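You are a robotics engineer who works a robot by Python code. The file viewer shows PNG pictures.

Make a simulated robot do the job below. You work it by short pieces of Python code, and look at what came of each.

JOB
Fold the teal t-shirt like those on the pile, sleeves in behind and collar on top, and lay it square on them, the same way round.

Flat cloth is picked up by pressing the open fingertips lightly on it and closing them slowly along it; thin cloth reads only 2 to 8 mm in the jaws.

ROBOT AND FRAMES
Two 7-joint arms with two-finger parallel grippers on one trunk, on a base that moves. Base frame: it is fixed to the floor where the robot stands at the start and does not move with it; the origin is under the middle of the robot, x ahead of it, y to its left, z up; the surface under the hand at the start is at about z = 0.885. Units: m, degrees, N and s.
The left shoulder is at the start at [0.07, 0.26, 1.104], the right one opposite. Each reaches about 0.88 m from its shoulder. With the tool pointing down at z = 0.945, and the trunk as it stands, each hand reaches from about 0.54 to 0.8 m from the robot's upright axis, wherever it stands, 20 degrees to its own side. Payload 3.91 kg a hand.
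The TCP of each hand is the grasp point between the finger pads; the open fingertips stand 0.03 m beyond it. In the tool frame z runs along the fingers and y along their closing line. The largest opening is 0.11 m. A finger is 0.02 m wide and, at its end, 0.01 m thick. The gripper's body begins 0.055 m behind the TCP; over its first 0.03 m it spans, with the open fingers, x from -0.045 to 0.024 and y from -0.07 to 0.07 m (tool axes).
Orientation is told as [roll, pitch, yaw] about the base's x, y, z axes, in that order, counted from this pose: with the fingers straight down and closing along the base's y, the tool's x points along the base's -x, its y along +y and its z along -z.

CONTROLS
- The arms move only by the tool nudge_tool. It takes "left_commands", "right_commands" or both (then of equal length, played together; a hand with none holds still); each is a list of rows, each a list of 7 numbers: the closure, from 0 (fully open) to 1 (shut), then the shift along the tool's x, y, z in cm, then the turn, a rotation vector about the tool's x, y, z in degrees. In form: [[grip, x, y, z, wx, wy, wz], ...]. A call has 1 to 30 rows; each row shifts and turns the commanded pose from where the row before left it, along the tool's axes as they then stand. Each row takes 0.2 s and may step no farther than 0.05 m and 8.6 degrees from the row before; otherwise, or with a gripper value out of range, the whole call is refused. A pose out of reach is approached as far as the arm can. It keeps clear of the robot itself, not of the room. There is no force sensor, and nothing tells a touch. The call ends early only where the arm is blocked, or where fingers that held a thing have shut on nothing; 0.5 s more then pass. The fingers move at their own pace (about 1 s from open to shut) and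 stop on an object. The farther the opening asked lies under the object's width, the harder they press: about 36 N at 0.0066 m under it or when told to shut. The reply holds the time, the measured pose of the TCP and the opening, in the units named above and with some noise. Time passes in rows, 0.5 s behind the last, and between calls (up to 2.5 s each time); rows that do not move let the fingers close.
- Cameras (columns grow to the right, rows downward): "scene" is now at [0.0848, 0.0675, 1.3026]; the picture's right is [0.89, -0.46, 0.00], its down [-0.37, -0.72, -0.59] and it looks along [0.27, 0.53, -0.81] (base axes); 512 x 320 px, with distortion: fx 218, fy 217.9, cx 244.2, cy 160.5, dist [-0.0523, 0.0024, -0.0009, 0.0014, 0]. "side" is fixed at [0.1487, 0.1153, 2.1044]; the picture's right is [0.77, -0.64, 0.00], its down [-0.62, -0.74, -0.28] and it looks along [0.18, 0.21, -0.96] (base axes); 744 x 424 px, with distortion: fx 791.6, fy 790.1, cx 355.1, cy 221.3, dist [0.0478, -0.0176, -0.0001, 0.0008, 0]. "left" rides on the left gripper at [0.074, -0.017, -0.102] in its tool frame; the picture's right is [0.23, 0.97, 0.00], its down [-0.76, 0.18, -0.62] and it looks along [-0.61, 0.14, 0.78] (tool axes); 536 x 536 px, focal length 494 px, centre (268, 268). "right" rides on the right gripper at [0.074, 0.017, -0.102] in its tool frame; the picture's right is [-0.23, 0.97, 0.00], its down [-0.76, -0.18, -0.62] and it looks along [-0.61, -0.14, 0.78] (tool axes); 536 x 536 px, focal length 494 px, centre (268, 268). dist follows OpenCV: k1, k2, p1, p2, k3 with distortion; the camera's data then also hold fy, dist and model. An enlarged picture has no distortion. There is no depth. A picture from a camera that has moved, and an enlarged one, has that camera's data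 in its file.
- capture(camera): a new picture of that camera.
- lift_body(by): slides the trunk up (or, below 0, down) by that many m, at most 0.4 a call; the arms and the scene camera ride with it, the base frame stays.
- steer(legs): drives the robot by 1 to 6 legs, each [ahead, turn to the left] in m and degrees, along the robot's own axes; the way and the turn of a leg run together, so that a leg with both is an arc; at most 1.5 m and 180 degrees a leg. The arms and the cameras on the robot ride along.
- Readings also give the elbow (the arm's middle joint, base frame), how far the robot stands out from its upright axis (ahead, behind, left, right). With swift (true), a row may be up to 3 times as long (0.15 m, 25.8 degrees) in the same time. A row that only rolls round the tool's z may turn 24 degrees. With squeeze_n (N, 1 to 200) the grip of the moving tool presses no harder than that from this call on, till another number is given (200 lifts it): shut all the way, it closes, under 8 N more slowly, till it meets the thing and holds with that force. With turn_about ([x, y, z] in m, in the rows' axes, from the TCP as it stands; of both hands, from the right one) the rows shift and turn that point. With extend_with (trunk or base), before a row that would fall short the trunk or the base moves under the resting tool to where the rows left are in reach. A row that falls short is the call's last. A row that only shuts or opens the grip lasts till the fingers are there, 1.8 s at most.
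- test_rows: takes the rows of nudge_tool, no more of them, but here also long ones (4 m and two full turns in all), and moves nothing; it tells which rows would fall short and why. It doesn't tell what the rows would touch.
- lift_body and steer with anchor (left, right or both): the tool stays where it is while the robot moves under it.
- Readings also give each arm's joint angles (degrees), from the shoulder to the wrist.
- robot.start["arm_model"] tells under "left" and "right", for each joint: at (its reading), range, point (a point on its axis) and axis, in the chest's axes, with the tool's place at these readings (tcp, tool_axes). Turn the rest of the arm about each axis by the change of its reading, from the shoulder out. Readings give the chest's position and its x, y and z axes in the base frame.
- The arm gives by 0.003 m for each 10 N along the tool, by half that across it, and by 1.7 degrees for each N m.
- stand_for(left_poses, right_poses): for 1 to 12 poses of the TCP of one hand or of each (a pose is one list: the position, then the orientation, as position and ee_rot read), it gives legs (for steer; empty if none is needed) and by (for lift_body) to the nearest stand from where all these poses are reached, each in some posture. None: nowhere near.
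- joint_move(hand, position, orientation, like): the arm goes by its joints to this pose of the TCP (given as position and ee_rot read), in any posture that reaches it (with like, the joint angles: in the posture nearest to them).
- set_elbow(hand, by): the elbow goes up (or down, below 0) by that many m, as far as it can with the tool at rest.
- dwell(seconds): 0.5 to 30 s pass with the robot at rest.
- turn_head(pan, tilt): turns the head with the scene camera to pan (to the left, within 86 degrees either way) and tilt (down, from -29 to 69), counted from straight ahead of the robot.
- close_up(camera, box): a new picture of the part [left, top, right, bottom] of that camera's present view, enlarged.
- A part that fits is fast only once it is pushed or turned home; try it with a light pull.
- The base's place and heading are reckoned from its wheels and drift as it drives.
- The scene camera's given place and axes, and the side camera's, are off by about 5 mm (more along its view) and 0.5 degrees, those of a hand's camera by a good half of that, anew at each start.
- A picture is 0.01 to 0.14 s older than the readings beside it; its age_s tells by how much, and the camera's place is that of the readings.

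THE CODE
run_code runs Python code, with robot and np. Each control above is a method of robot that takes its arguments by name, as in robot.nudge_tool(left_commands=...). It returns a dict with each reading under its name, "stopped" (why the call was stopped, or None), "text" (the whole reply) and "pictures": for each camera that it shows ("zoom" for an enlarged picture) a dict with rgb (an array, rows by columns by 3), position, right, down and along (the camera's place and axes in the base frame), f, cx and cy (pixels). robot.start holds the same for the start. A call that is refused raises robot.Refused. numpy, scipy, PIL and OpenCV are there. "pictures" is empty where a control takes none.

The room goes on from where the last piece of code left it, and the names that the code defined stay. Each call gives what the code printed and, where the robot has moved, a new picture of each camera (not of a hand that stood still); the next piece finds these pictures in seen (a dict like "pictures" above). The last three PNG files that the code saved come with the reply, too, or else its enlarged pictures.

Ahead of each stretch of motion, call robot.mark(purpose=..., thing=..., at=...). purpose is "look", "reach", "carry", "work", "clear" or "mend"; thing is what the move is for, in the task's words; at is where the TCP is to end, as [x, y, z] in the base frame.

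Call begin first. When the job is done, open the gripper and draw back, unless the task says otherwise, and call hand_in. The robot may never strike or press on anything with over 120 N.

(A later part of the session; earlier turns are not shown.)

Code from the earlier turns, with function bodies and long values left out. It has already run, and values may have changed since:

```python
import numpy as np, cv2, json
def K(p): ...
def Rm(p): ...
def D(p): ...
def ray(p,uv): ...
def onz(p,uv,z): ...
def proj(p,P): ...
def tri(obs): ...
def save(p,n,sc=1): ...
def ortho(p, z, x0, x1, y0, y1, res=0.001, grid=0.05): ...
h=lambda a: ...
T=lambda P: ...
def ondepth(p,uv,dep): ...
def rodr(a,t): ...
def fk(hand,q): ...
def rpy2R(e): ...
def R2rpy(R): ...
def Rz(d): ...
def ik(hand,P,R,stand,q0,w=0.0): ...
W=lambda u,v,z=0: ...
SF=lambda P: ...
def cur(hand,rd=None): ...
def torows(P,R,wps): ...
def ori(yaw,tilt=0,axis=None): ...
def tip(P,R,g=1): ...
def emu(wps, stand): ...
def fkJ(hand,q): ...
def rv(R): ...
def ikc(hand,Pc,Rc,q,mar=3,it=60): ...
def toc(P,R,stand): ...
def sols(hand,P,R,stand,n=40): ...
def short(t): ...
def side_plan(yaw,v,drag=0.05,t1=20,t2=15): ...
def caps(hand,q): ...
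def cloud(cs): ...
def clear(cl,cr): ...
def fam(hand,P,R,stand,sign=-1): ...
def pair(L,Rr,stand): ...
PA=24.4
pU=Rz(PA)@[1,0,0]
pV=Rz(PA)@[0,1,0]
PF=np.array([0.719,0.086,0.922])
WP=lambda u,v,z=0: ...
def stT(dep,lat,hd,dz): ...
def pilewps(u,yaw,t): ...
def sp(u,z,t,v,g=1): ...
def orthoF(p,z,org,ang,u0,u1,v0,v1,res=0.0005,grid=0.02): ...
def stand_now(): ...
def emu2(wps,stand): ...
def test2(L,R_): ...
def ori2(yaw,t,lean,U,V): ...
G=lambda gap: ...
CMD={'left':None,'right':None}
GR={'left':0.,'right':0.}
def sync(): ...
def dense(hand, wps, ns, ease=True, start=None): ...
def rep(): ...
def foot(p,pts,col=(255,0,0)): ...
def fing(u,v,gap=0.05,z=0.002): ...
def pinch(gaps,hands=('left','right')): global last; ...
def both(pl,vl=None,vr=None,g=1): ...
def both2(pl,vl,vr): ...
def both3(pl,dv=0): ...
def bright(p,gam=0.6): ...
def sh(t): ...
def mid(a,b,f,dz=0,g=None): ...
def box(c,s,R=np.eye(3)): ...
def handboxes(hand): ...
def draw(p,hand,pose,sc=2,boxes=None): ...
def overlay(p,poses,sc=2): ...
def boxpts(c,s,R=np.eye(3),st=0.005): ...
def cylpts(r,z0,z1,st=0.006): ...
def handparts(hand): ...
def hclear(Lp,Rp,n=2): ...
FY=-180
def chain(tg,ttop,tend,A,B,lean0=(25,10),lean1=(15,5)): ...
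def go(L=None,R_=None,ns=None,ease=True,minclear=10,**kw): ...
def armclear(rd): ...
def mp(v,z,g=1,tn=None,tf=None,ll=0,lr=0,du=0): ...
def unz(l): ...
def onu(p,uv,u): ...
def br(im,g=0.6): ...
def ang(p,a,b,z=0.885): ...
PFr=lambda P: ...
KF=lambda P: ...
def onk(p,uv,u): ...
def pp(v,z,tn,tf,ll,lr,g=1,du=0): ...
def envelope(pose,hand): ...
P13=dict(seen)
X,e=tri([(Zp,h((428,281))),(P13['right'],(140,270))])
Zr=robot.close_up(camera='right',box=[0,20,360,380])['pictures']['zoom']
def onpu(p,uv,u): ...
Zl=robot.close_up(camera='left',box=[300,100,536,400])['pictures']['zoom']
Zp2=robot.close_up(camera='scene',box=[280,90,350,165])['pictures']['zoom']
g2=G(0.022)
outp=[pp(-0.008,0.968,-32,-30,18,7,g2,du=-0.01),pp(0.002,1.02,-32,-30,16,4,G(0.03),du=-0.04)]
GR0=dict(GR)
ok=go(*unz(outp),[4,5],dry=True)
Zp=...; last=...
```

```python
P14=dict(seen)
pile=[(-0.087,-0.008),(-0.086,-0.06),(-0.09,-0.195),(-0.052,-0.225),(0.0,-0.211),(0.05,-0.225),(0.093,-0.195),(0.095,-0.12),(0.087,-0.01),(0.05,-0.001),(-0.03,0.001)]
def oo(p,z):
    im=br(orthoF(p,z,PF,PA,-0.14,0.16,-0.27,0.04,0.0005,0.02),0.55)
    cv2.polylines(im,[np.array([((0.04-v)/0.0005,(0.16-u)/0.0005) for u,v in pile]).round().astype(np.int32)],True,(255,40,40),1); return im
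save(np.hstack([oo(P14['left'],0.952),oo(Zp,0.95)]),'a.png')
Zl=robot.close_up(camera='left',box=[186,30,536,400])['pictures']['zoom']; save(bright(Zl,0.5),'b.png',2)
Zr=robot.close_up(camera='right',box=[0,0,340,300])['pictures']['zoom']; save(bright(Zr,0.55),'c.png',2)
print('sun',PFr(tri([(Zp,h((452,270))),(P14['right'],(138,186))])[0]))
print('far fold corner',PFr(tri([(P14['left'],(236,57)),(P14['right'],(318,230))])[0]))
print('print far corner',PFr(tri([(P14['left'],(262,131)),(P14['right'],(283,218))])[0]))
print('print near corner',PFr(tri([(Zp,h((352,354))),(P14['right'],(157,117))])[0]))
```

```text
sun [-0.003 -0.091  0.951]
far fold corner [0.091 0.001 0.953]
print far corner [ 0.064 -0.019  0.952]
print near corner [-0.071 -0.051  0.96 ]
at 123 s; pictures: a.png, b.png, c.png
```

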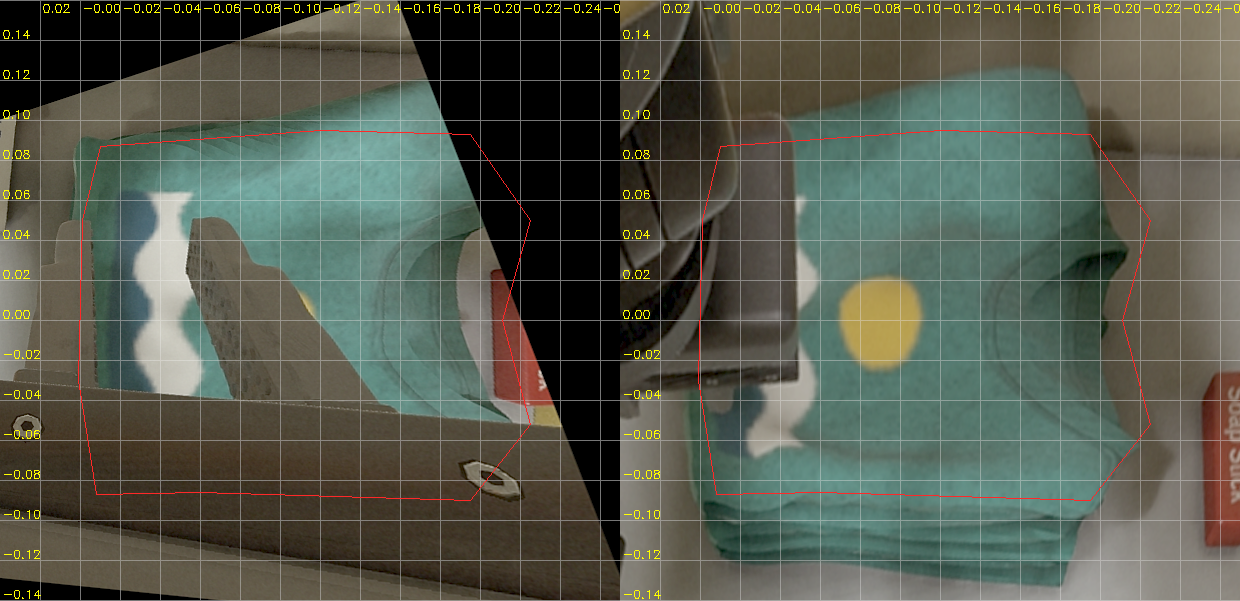

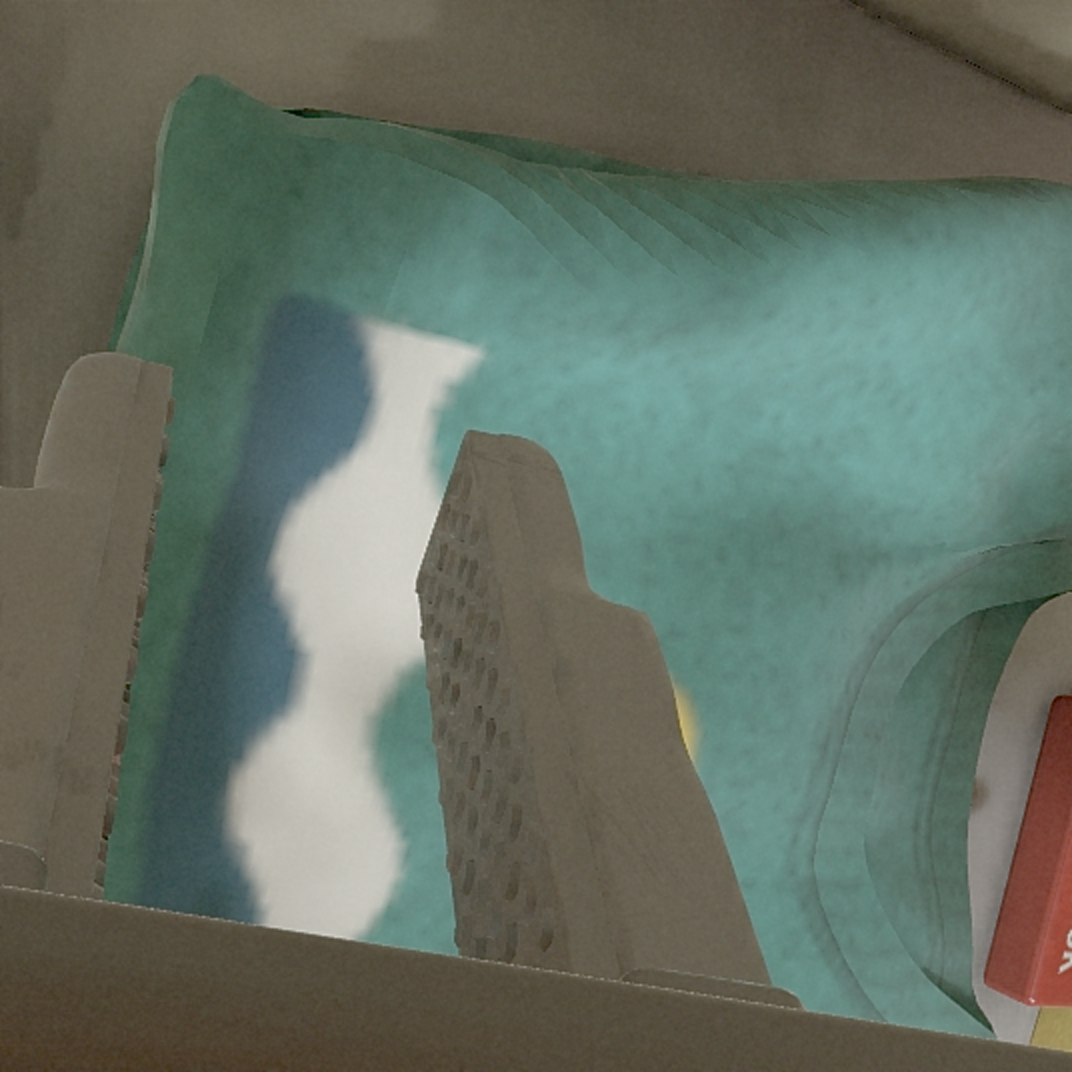

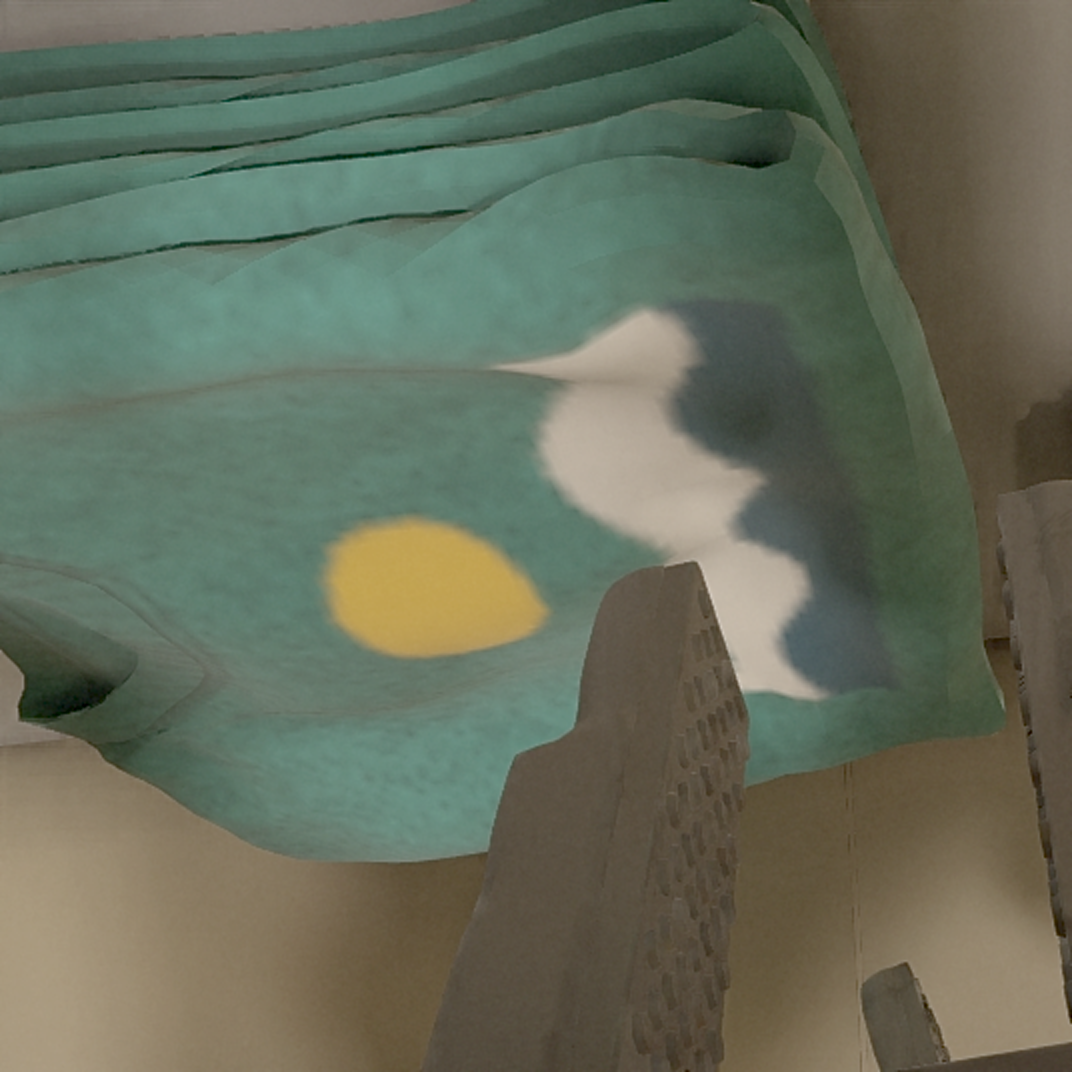

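```python
Lf=tip(WP(-0.12,0.15,0.17),ori2(PA+FY,-25,10,pU,pV),0.); Rf=tip(WP(-0.21,-0.25,0.17),ori2(PA-15,-22,-5,pU,pV),0.)
cL=CMD['left']+(GR['left'],); cR=CMD['right']+(GR['right'],)
robot.mark(purpose='clear',thing='the pile with the folded t-shirt',at=[float(v) for v in Rf[0]])
go([mid(cL,Lf,0.4,0.01),Lf],[mid(cR,Rf,0.5,0.015),Rf],[7,8]); print(armclear(last))
Zp=robot.close_up(camera='scene',box=[230,80,390,190])['pictures']['zoom']; save(bright(Zp,0.75),'a.png',2)
Zq=robot.close_up(camera='side',box=[540,170,744,400])['pictures']['zoom']; save(bright(Zq,0.75),'b.png',2)
```

```text
hand clearance mm [36, 41, 51, 60, 73, 88, 113, 147, 182, 216, 245, 268, 285, 298, 310] (36, 'wrist', 'back')
left rows 15 max step 2.3 cm 0.9 deg
right rows 15 max step 2.9 cm 2.5 deg
t 127.5 stopped None chest z 1.2218
left tip [ 0.024 -0.283  0.208] err mm [-0.5 -0.9  0.9] rot err [ 0.1 -0.2  0.2] gap 0.1074 [132.9, 38.2, -118.1, 132.1, -60.1, -1.4, 6.2] elbow [0.375 0.218 1.425]
right tip [-0.075 -0.681  0.207] err mm [ 0.9 -0.4 -0. ] rot err [-0.2  0.  -0.1] gap 0.1074 [145.1, 26.7, -126.6, 143.7, -50.1, 1.1, -146.4] elbow [ 0.378 -0.663  1.498]
[(348, 'right', 'body', 'w'), (355, 'left', 'body', 'w'), (362, 'right', 'wrist', 'w')]
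at 128 s; pictures: scene, right, left, side, a.png, b.png
```

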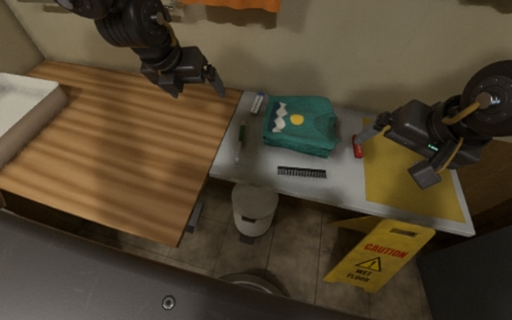

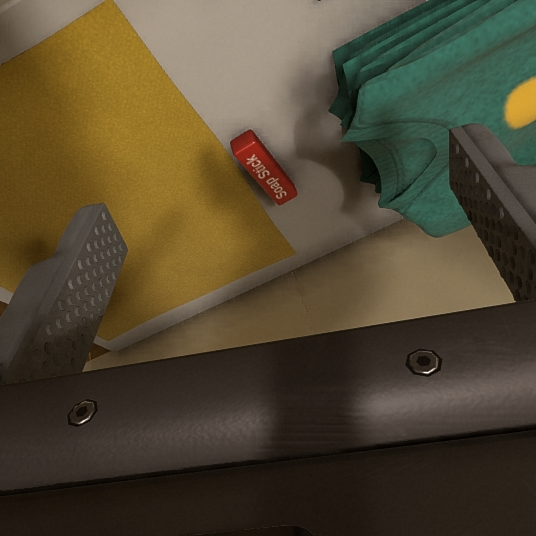

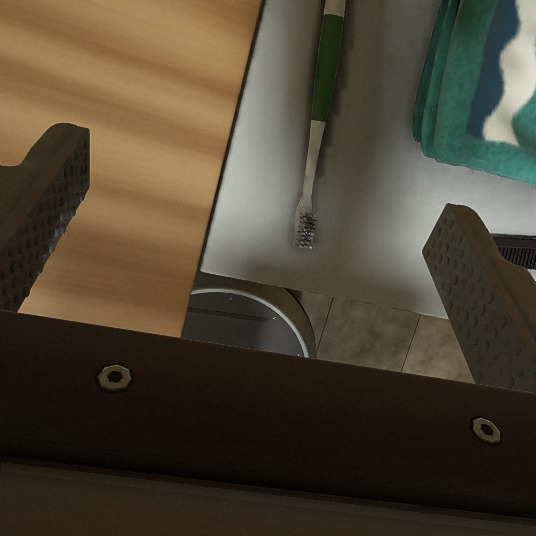

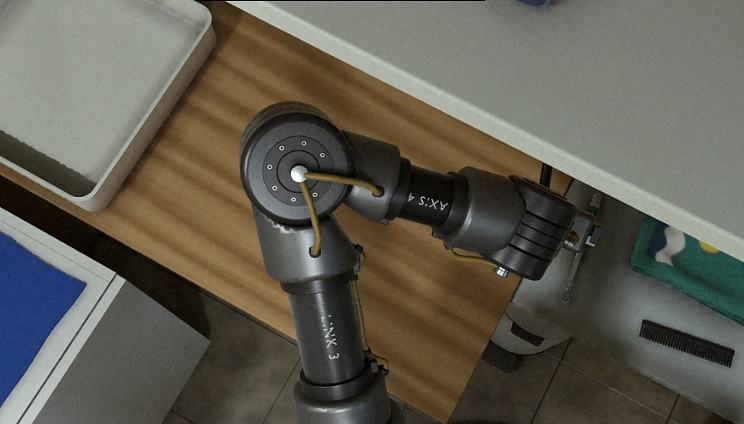

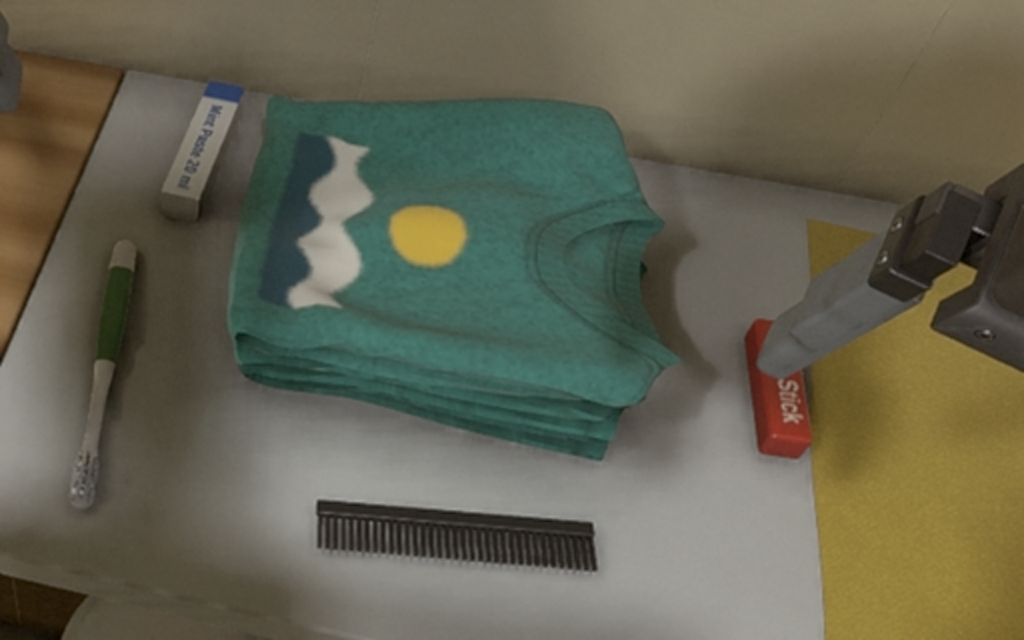

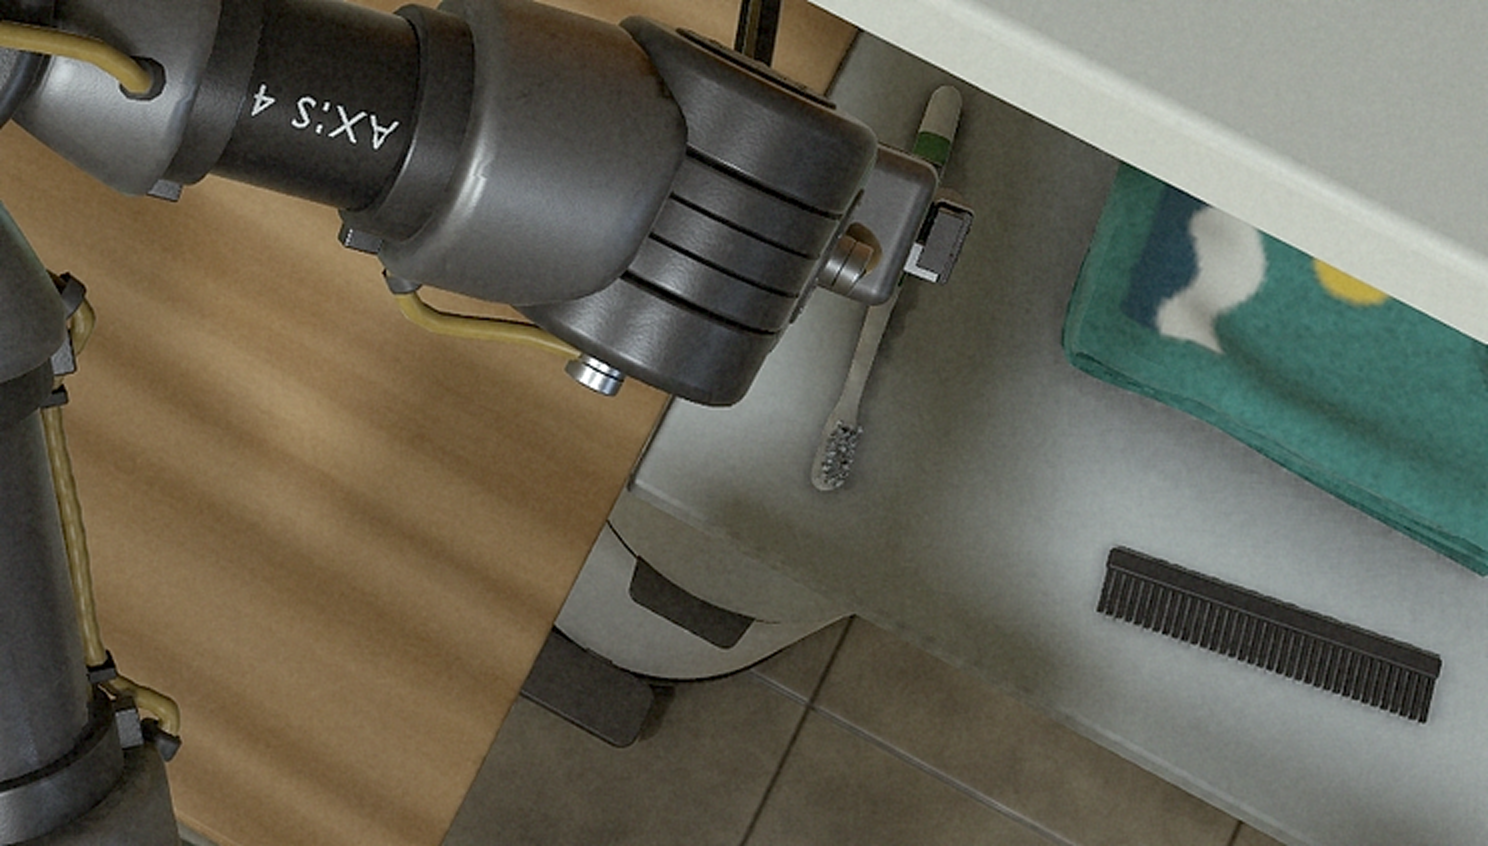

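```python
P15=dict(seen)
Zr=robot.close_up(camera='right',box=[300,20,536,260])['pictures']['zoom']; save(bright(Zr,0.55),'a.png',2)
for n,a,b in (('near collar tip',(342,139),(681,363)),('far collar tip',(379,205),(665,223)),('far shoulder',(433,236),(605,110))):
    X,e=tri([(P15['right'],a),(Zp,h(b))]); print(n,PFr(X),e)
save(oo(Zp,0.95),'b.png',1.5)
```

```text
near collar tip [-0.049 -0.226  0.935] [array([-0.5, -1.8]), array([ 0.7, -1.2])]
far collar tip [ 0.062 -0.224  0.926] [array([ 0. , -0.3]), array([ 0.2, -0.2])]
far shoulder [ 0.147 -0.19   0.932] [array([ 0. , -0.5]), array([ 0.4, -0.4])]
at 128 s; pictures: a.png, b.png
```

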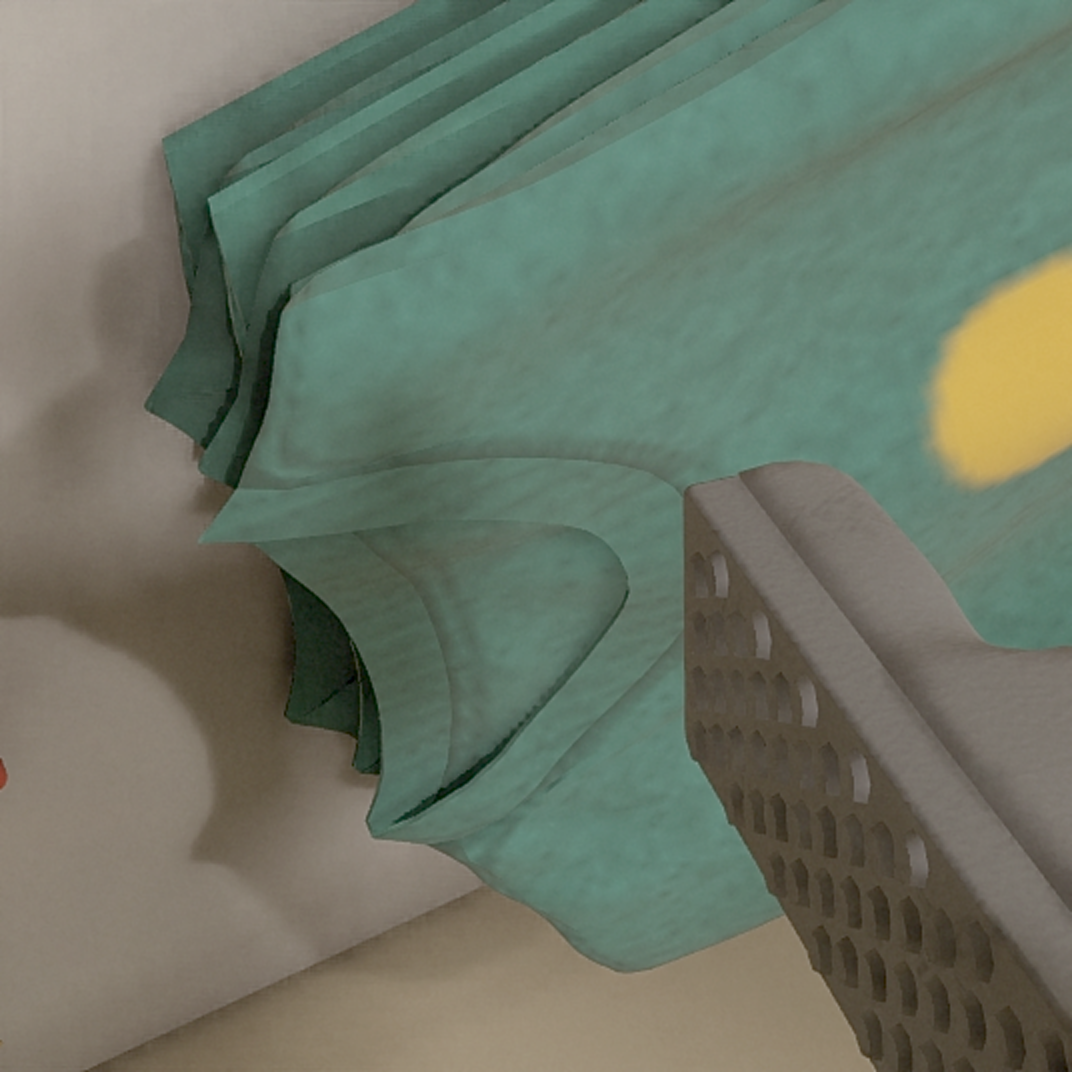

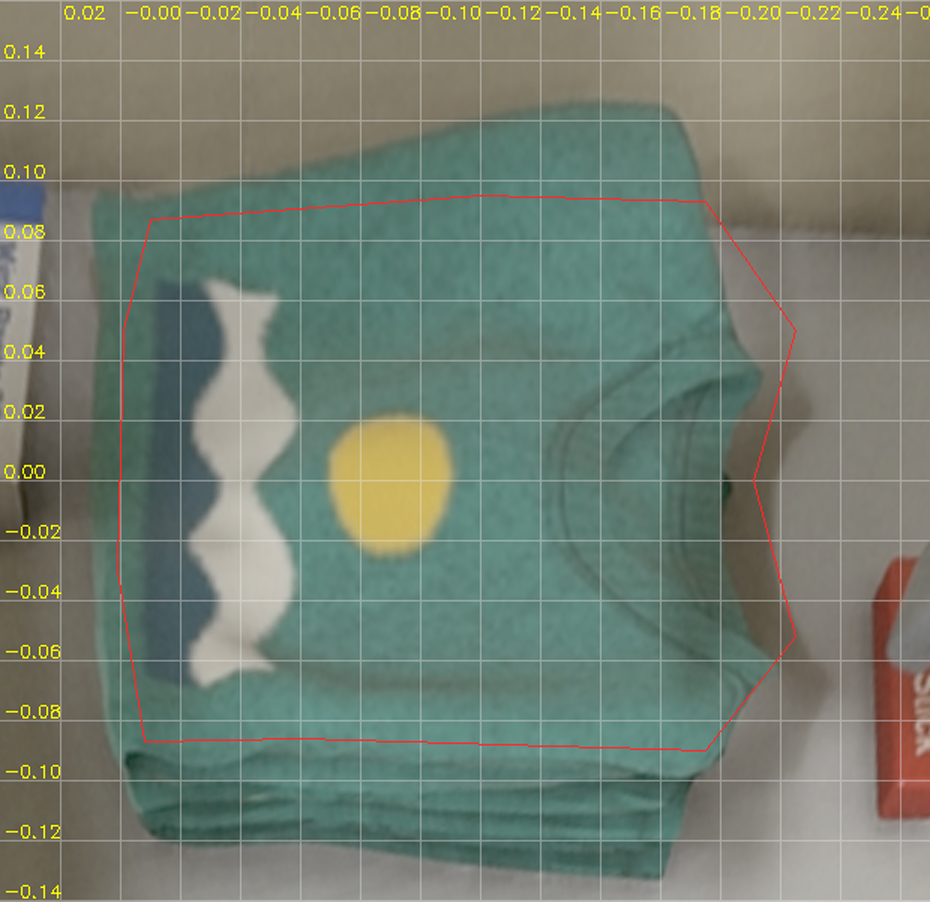

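```python
print('left cam',PFr(np.array(P14['left']['position'])),'right cam',PFr(np.array(P15['right']['position'])),'right14',PFr(np.array(P14['right']['position'])),'scene',PFr(np.array(Zp['position'])))
for q in [(0.147,-0.19,0.932),(0.135,-0.186,0.941),(0.12,-0.18,0.952)]:
    X=PF+q[0]*pU+q[1]*pV; X[2]=q[2]
    print(q,'L14',proj(P14['left'],X),'R14',proj(P14['right'],X),'R13',proj(P13['right'],X),'R15',proj(P15['right'],X))
# silhouette planes: for slices in v, the (u,z) tangent lines of each camera
def sil(p,col0,col1,row0,row1,top=True):
    im=p['rgb'].astype(int); m=(im[...,1]>im[...,0]*1.25+2)&(im[...,1]>20); out=[]
    for c in range(col0,col1,4):
        rr=np.where(m[row0:row1,c])[0]
        if len(rr): out.append((c,row0+(rr[0] if top else rr[-1])))
    return out
S={'L14':(P14['left'],sil(P14['left'],250,536,40,160)),'scene':(Zp,sil(Zp,140,335,30,140)),'R14':(P14['right'],sil(P14['right'],0,150,150,300,False)),'R15':(P15['right'],sil(P15['right'],380,470,150,260,False))}
import matplotlib
```

```text
left cam [0.035 0.059 1.163] right cam [-0.321 -0.225  1.193] right14 [-0.235  0.022  1.092] scene [-0.504 -0.036  1.419]
(0.147, -0.19, 0.932) L14 [[537.173  61.376]] R14 [[107.238 260.805]] R13 [[105.31  316.425]] R15 [[432.629 235.321]]
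(0.135, -0.186, 0.941) L14 [[540.393  77.773]] R14 [[104.134 265.45 ]] R13 [[100.809 324.502]] R15 [[438.268 234.862]]
(0.12, -0.18, 0.952) L14 [[543.075  99.211]] R14 [[101.073 271.311]] R13 [[ 95.988 335.176]] R15 [[446.714 233.571]]
Traceback (most recent call last):
  File "code69", line 14, in <module>
    import matplotlib
ModuleNotFoundError: No module named 'matplotlib'
at 128 s; pictures: none, as the robot has not moved
```

```python
def mask(p):
    im=cv2.GaussianBlur(p['rgb'],(3,3),0).astype(int); return (im[...,1]>im[...,0]*1.2+1)
views={'L14':(P14['left'],lambda uv:(uv[:,1]<175)),'scene':(Zp,lambda uv:uv[:,1]<150),'R14':(P14['right'],lambda uv:(uv[:,0]<150)&(uv[:,1]<315)),'R15':(P15['right'],lambda uv:(uv[:,0]<462)&(uv[:,1]>130)&(uv[:,1]<300)),'R13':(P13['right'],lambda uv:(uv[:,0]<180)&(uv[:,1]<350))}
us=np.arange(0.04,0.17,0.0005); zs=np.arange(0.99,0.90,-0.0005); U_,Z_=np.meshgrid(us,zs); tiles=[]
for v in (-0.08,-0.12,-0.15,-0.165,-0.175,-0.185):
    X=PF[None]+U_.reshape(-1,1)*pU+v*pV; X[:,2]=Z_.ravel(); inside=np.ones(len(X),bool); tile=np.zeros(U_.shape+(3,),np.uint8)+40
    for (n,(p,valid)),col in zip(views.items(),[(255,0,0),(255,255,0),(0,255,255),(255,0,255),(90,90,255)]):
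        uv=proj(p,X); H_,W_=p['rgb'].shape[:2]; ok=(uv[:,0]>=0)&(uv[:,0]<W_-1)&(uv[:,1]>=0)&(uv[:,1]<H_-1)&valid(uv)
        m=np.ones(len(X),bool); m[ok]=mask(p)[uv[ok,1].round().astype(int),uv[ok,0].round().astype(int)]; inside&=m
        e=cv2.Canny((m.reshape(U_.shape)*255).astype(np.uint8),50,100)>0; tile[e]=col
    ins=inside.reshape(U_.shape); tile[ins&(tile.sum(2)==120)]=(0,130,90)
    print(v,[(z,round(us[ins[np.argmin(abs(zs-z))]].max(),3) if ins[np.argmin(abs(zs-z))].any() else None) for z in (0.92,0.93,0.94,0.95,0.96)])
    tiles.append(cv2.resize(tile,None,fx=2,fy=2,interpolation=cv2.INTER_NEAREST))
save(np.vstack([np.hstack(tiles[:3]),np.hstack(tiles[3:])]),'a.png')
save(np.hstack([bright(P14['right'],0.55),bright(P13['right'],0.55)]),'b.png',1.4)
```

```text
-0.08 [(0.92, np.float64(0.108)), (0.93, np.float64(0.105)), (0.94, np.float64(0.103)), (0.95, np.float64(0.1)), (0.96, np.float64(0.096))]
-0.12 [(0.92, None), (0.93, np.float64(0.11)), (0.94, np.float64(0.109)), (0.95, np.float64(0.109)), (0.96, np.float64(0.1))]
-0.15 [(0.92, None), (0.93, np.float64(0.118)), (0.94, np.float64(0.117)), (0.95, np.float64(0.116)), (0.96, np.float64(0.071))]
-0.165 [(0.92, np.float64(0.084)), (0.93, np.float64(0.122)), (0.94, np.float64(0.121)), (0.95, np.float64(0.119)), (0.96, None)]
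-0.175 [(0.92, np.float64(0.126)), (0.93, np.float64(0.124)), (0.94, np.float64(0.123)), (0.95, np.float64(0.124)), (0.96, None)]
-0.185 [(0.92, np.float64(0.128)), (0.93, np.float64(0.127)), (0.94, np.float64(0.135)), (0.95, np.float64(0.119)), (0.96, None)]
at 128 s; pictures: a.png, b.png
```

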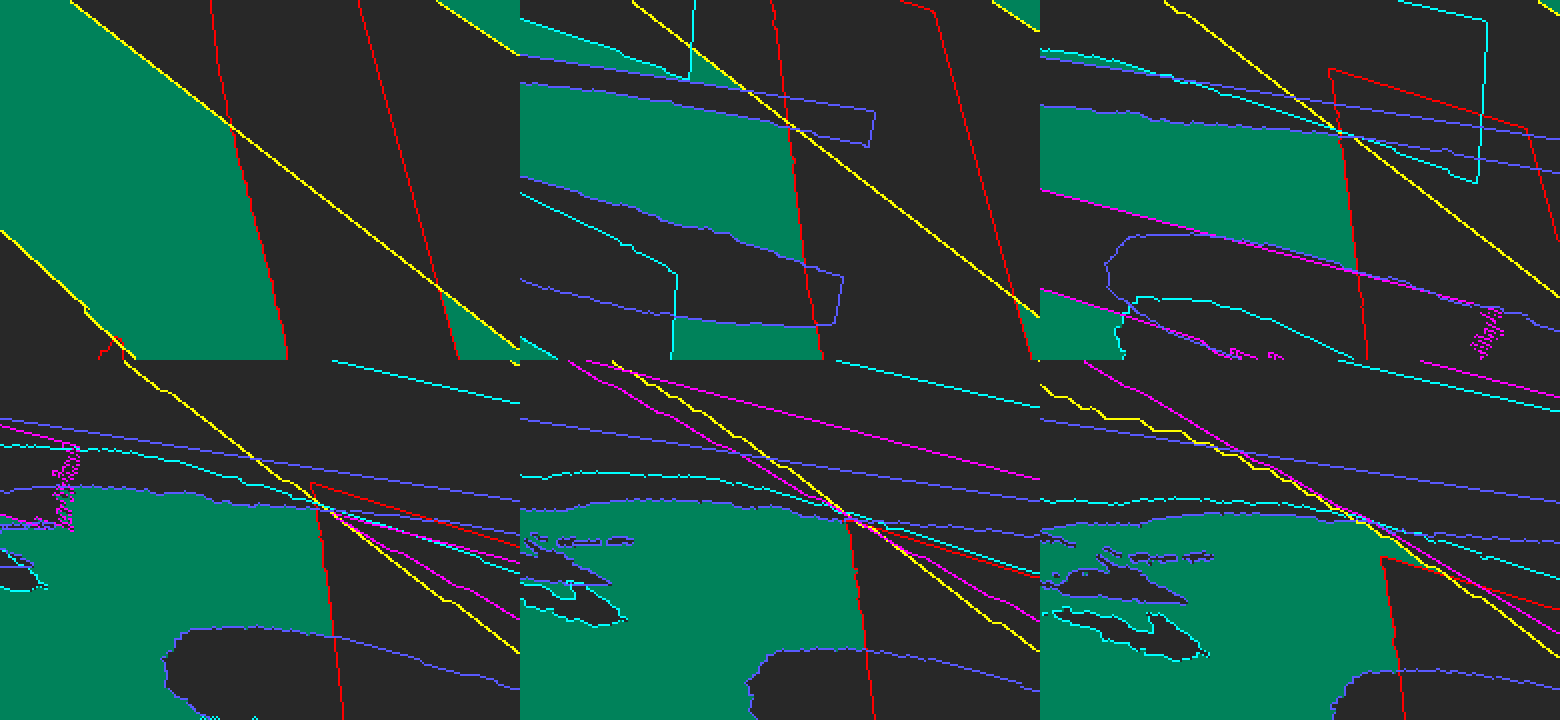

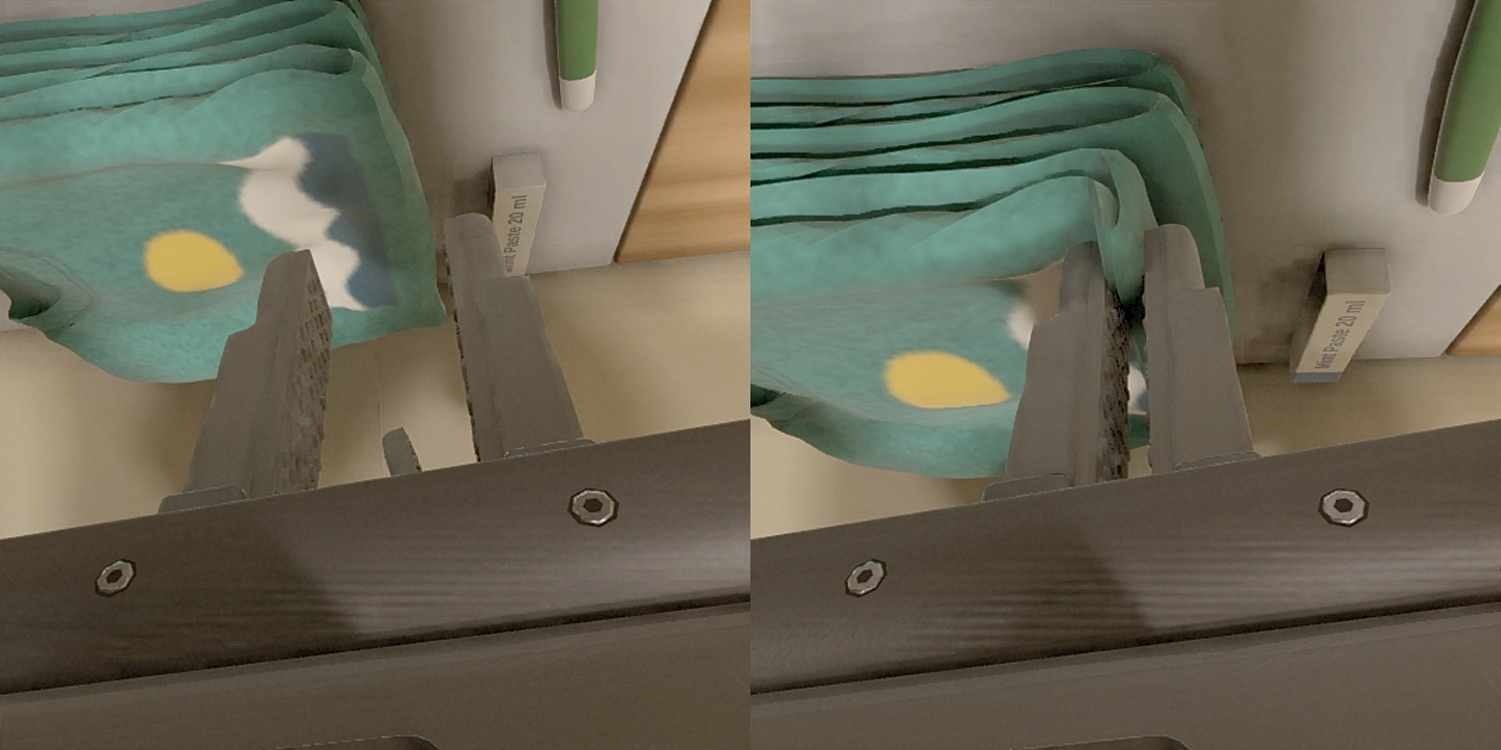

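Request:
hand_in()

```text
Handed in.
```

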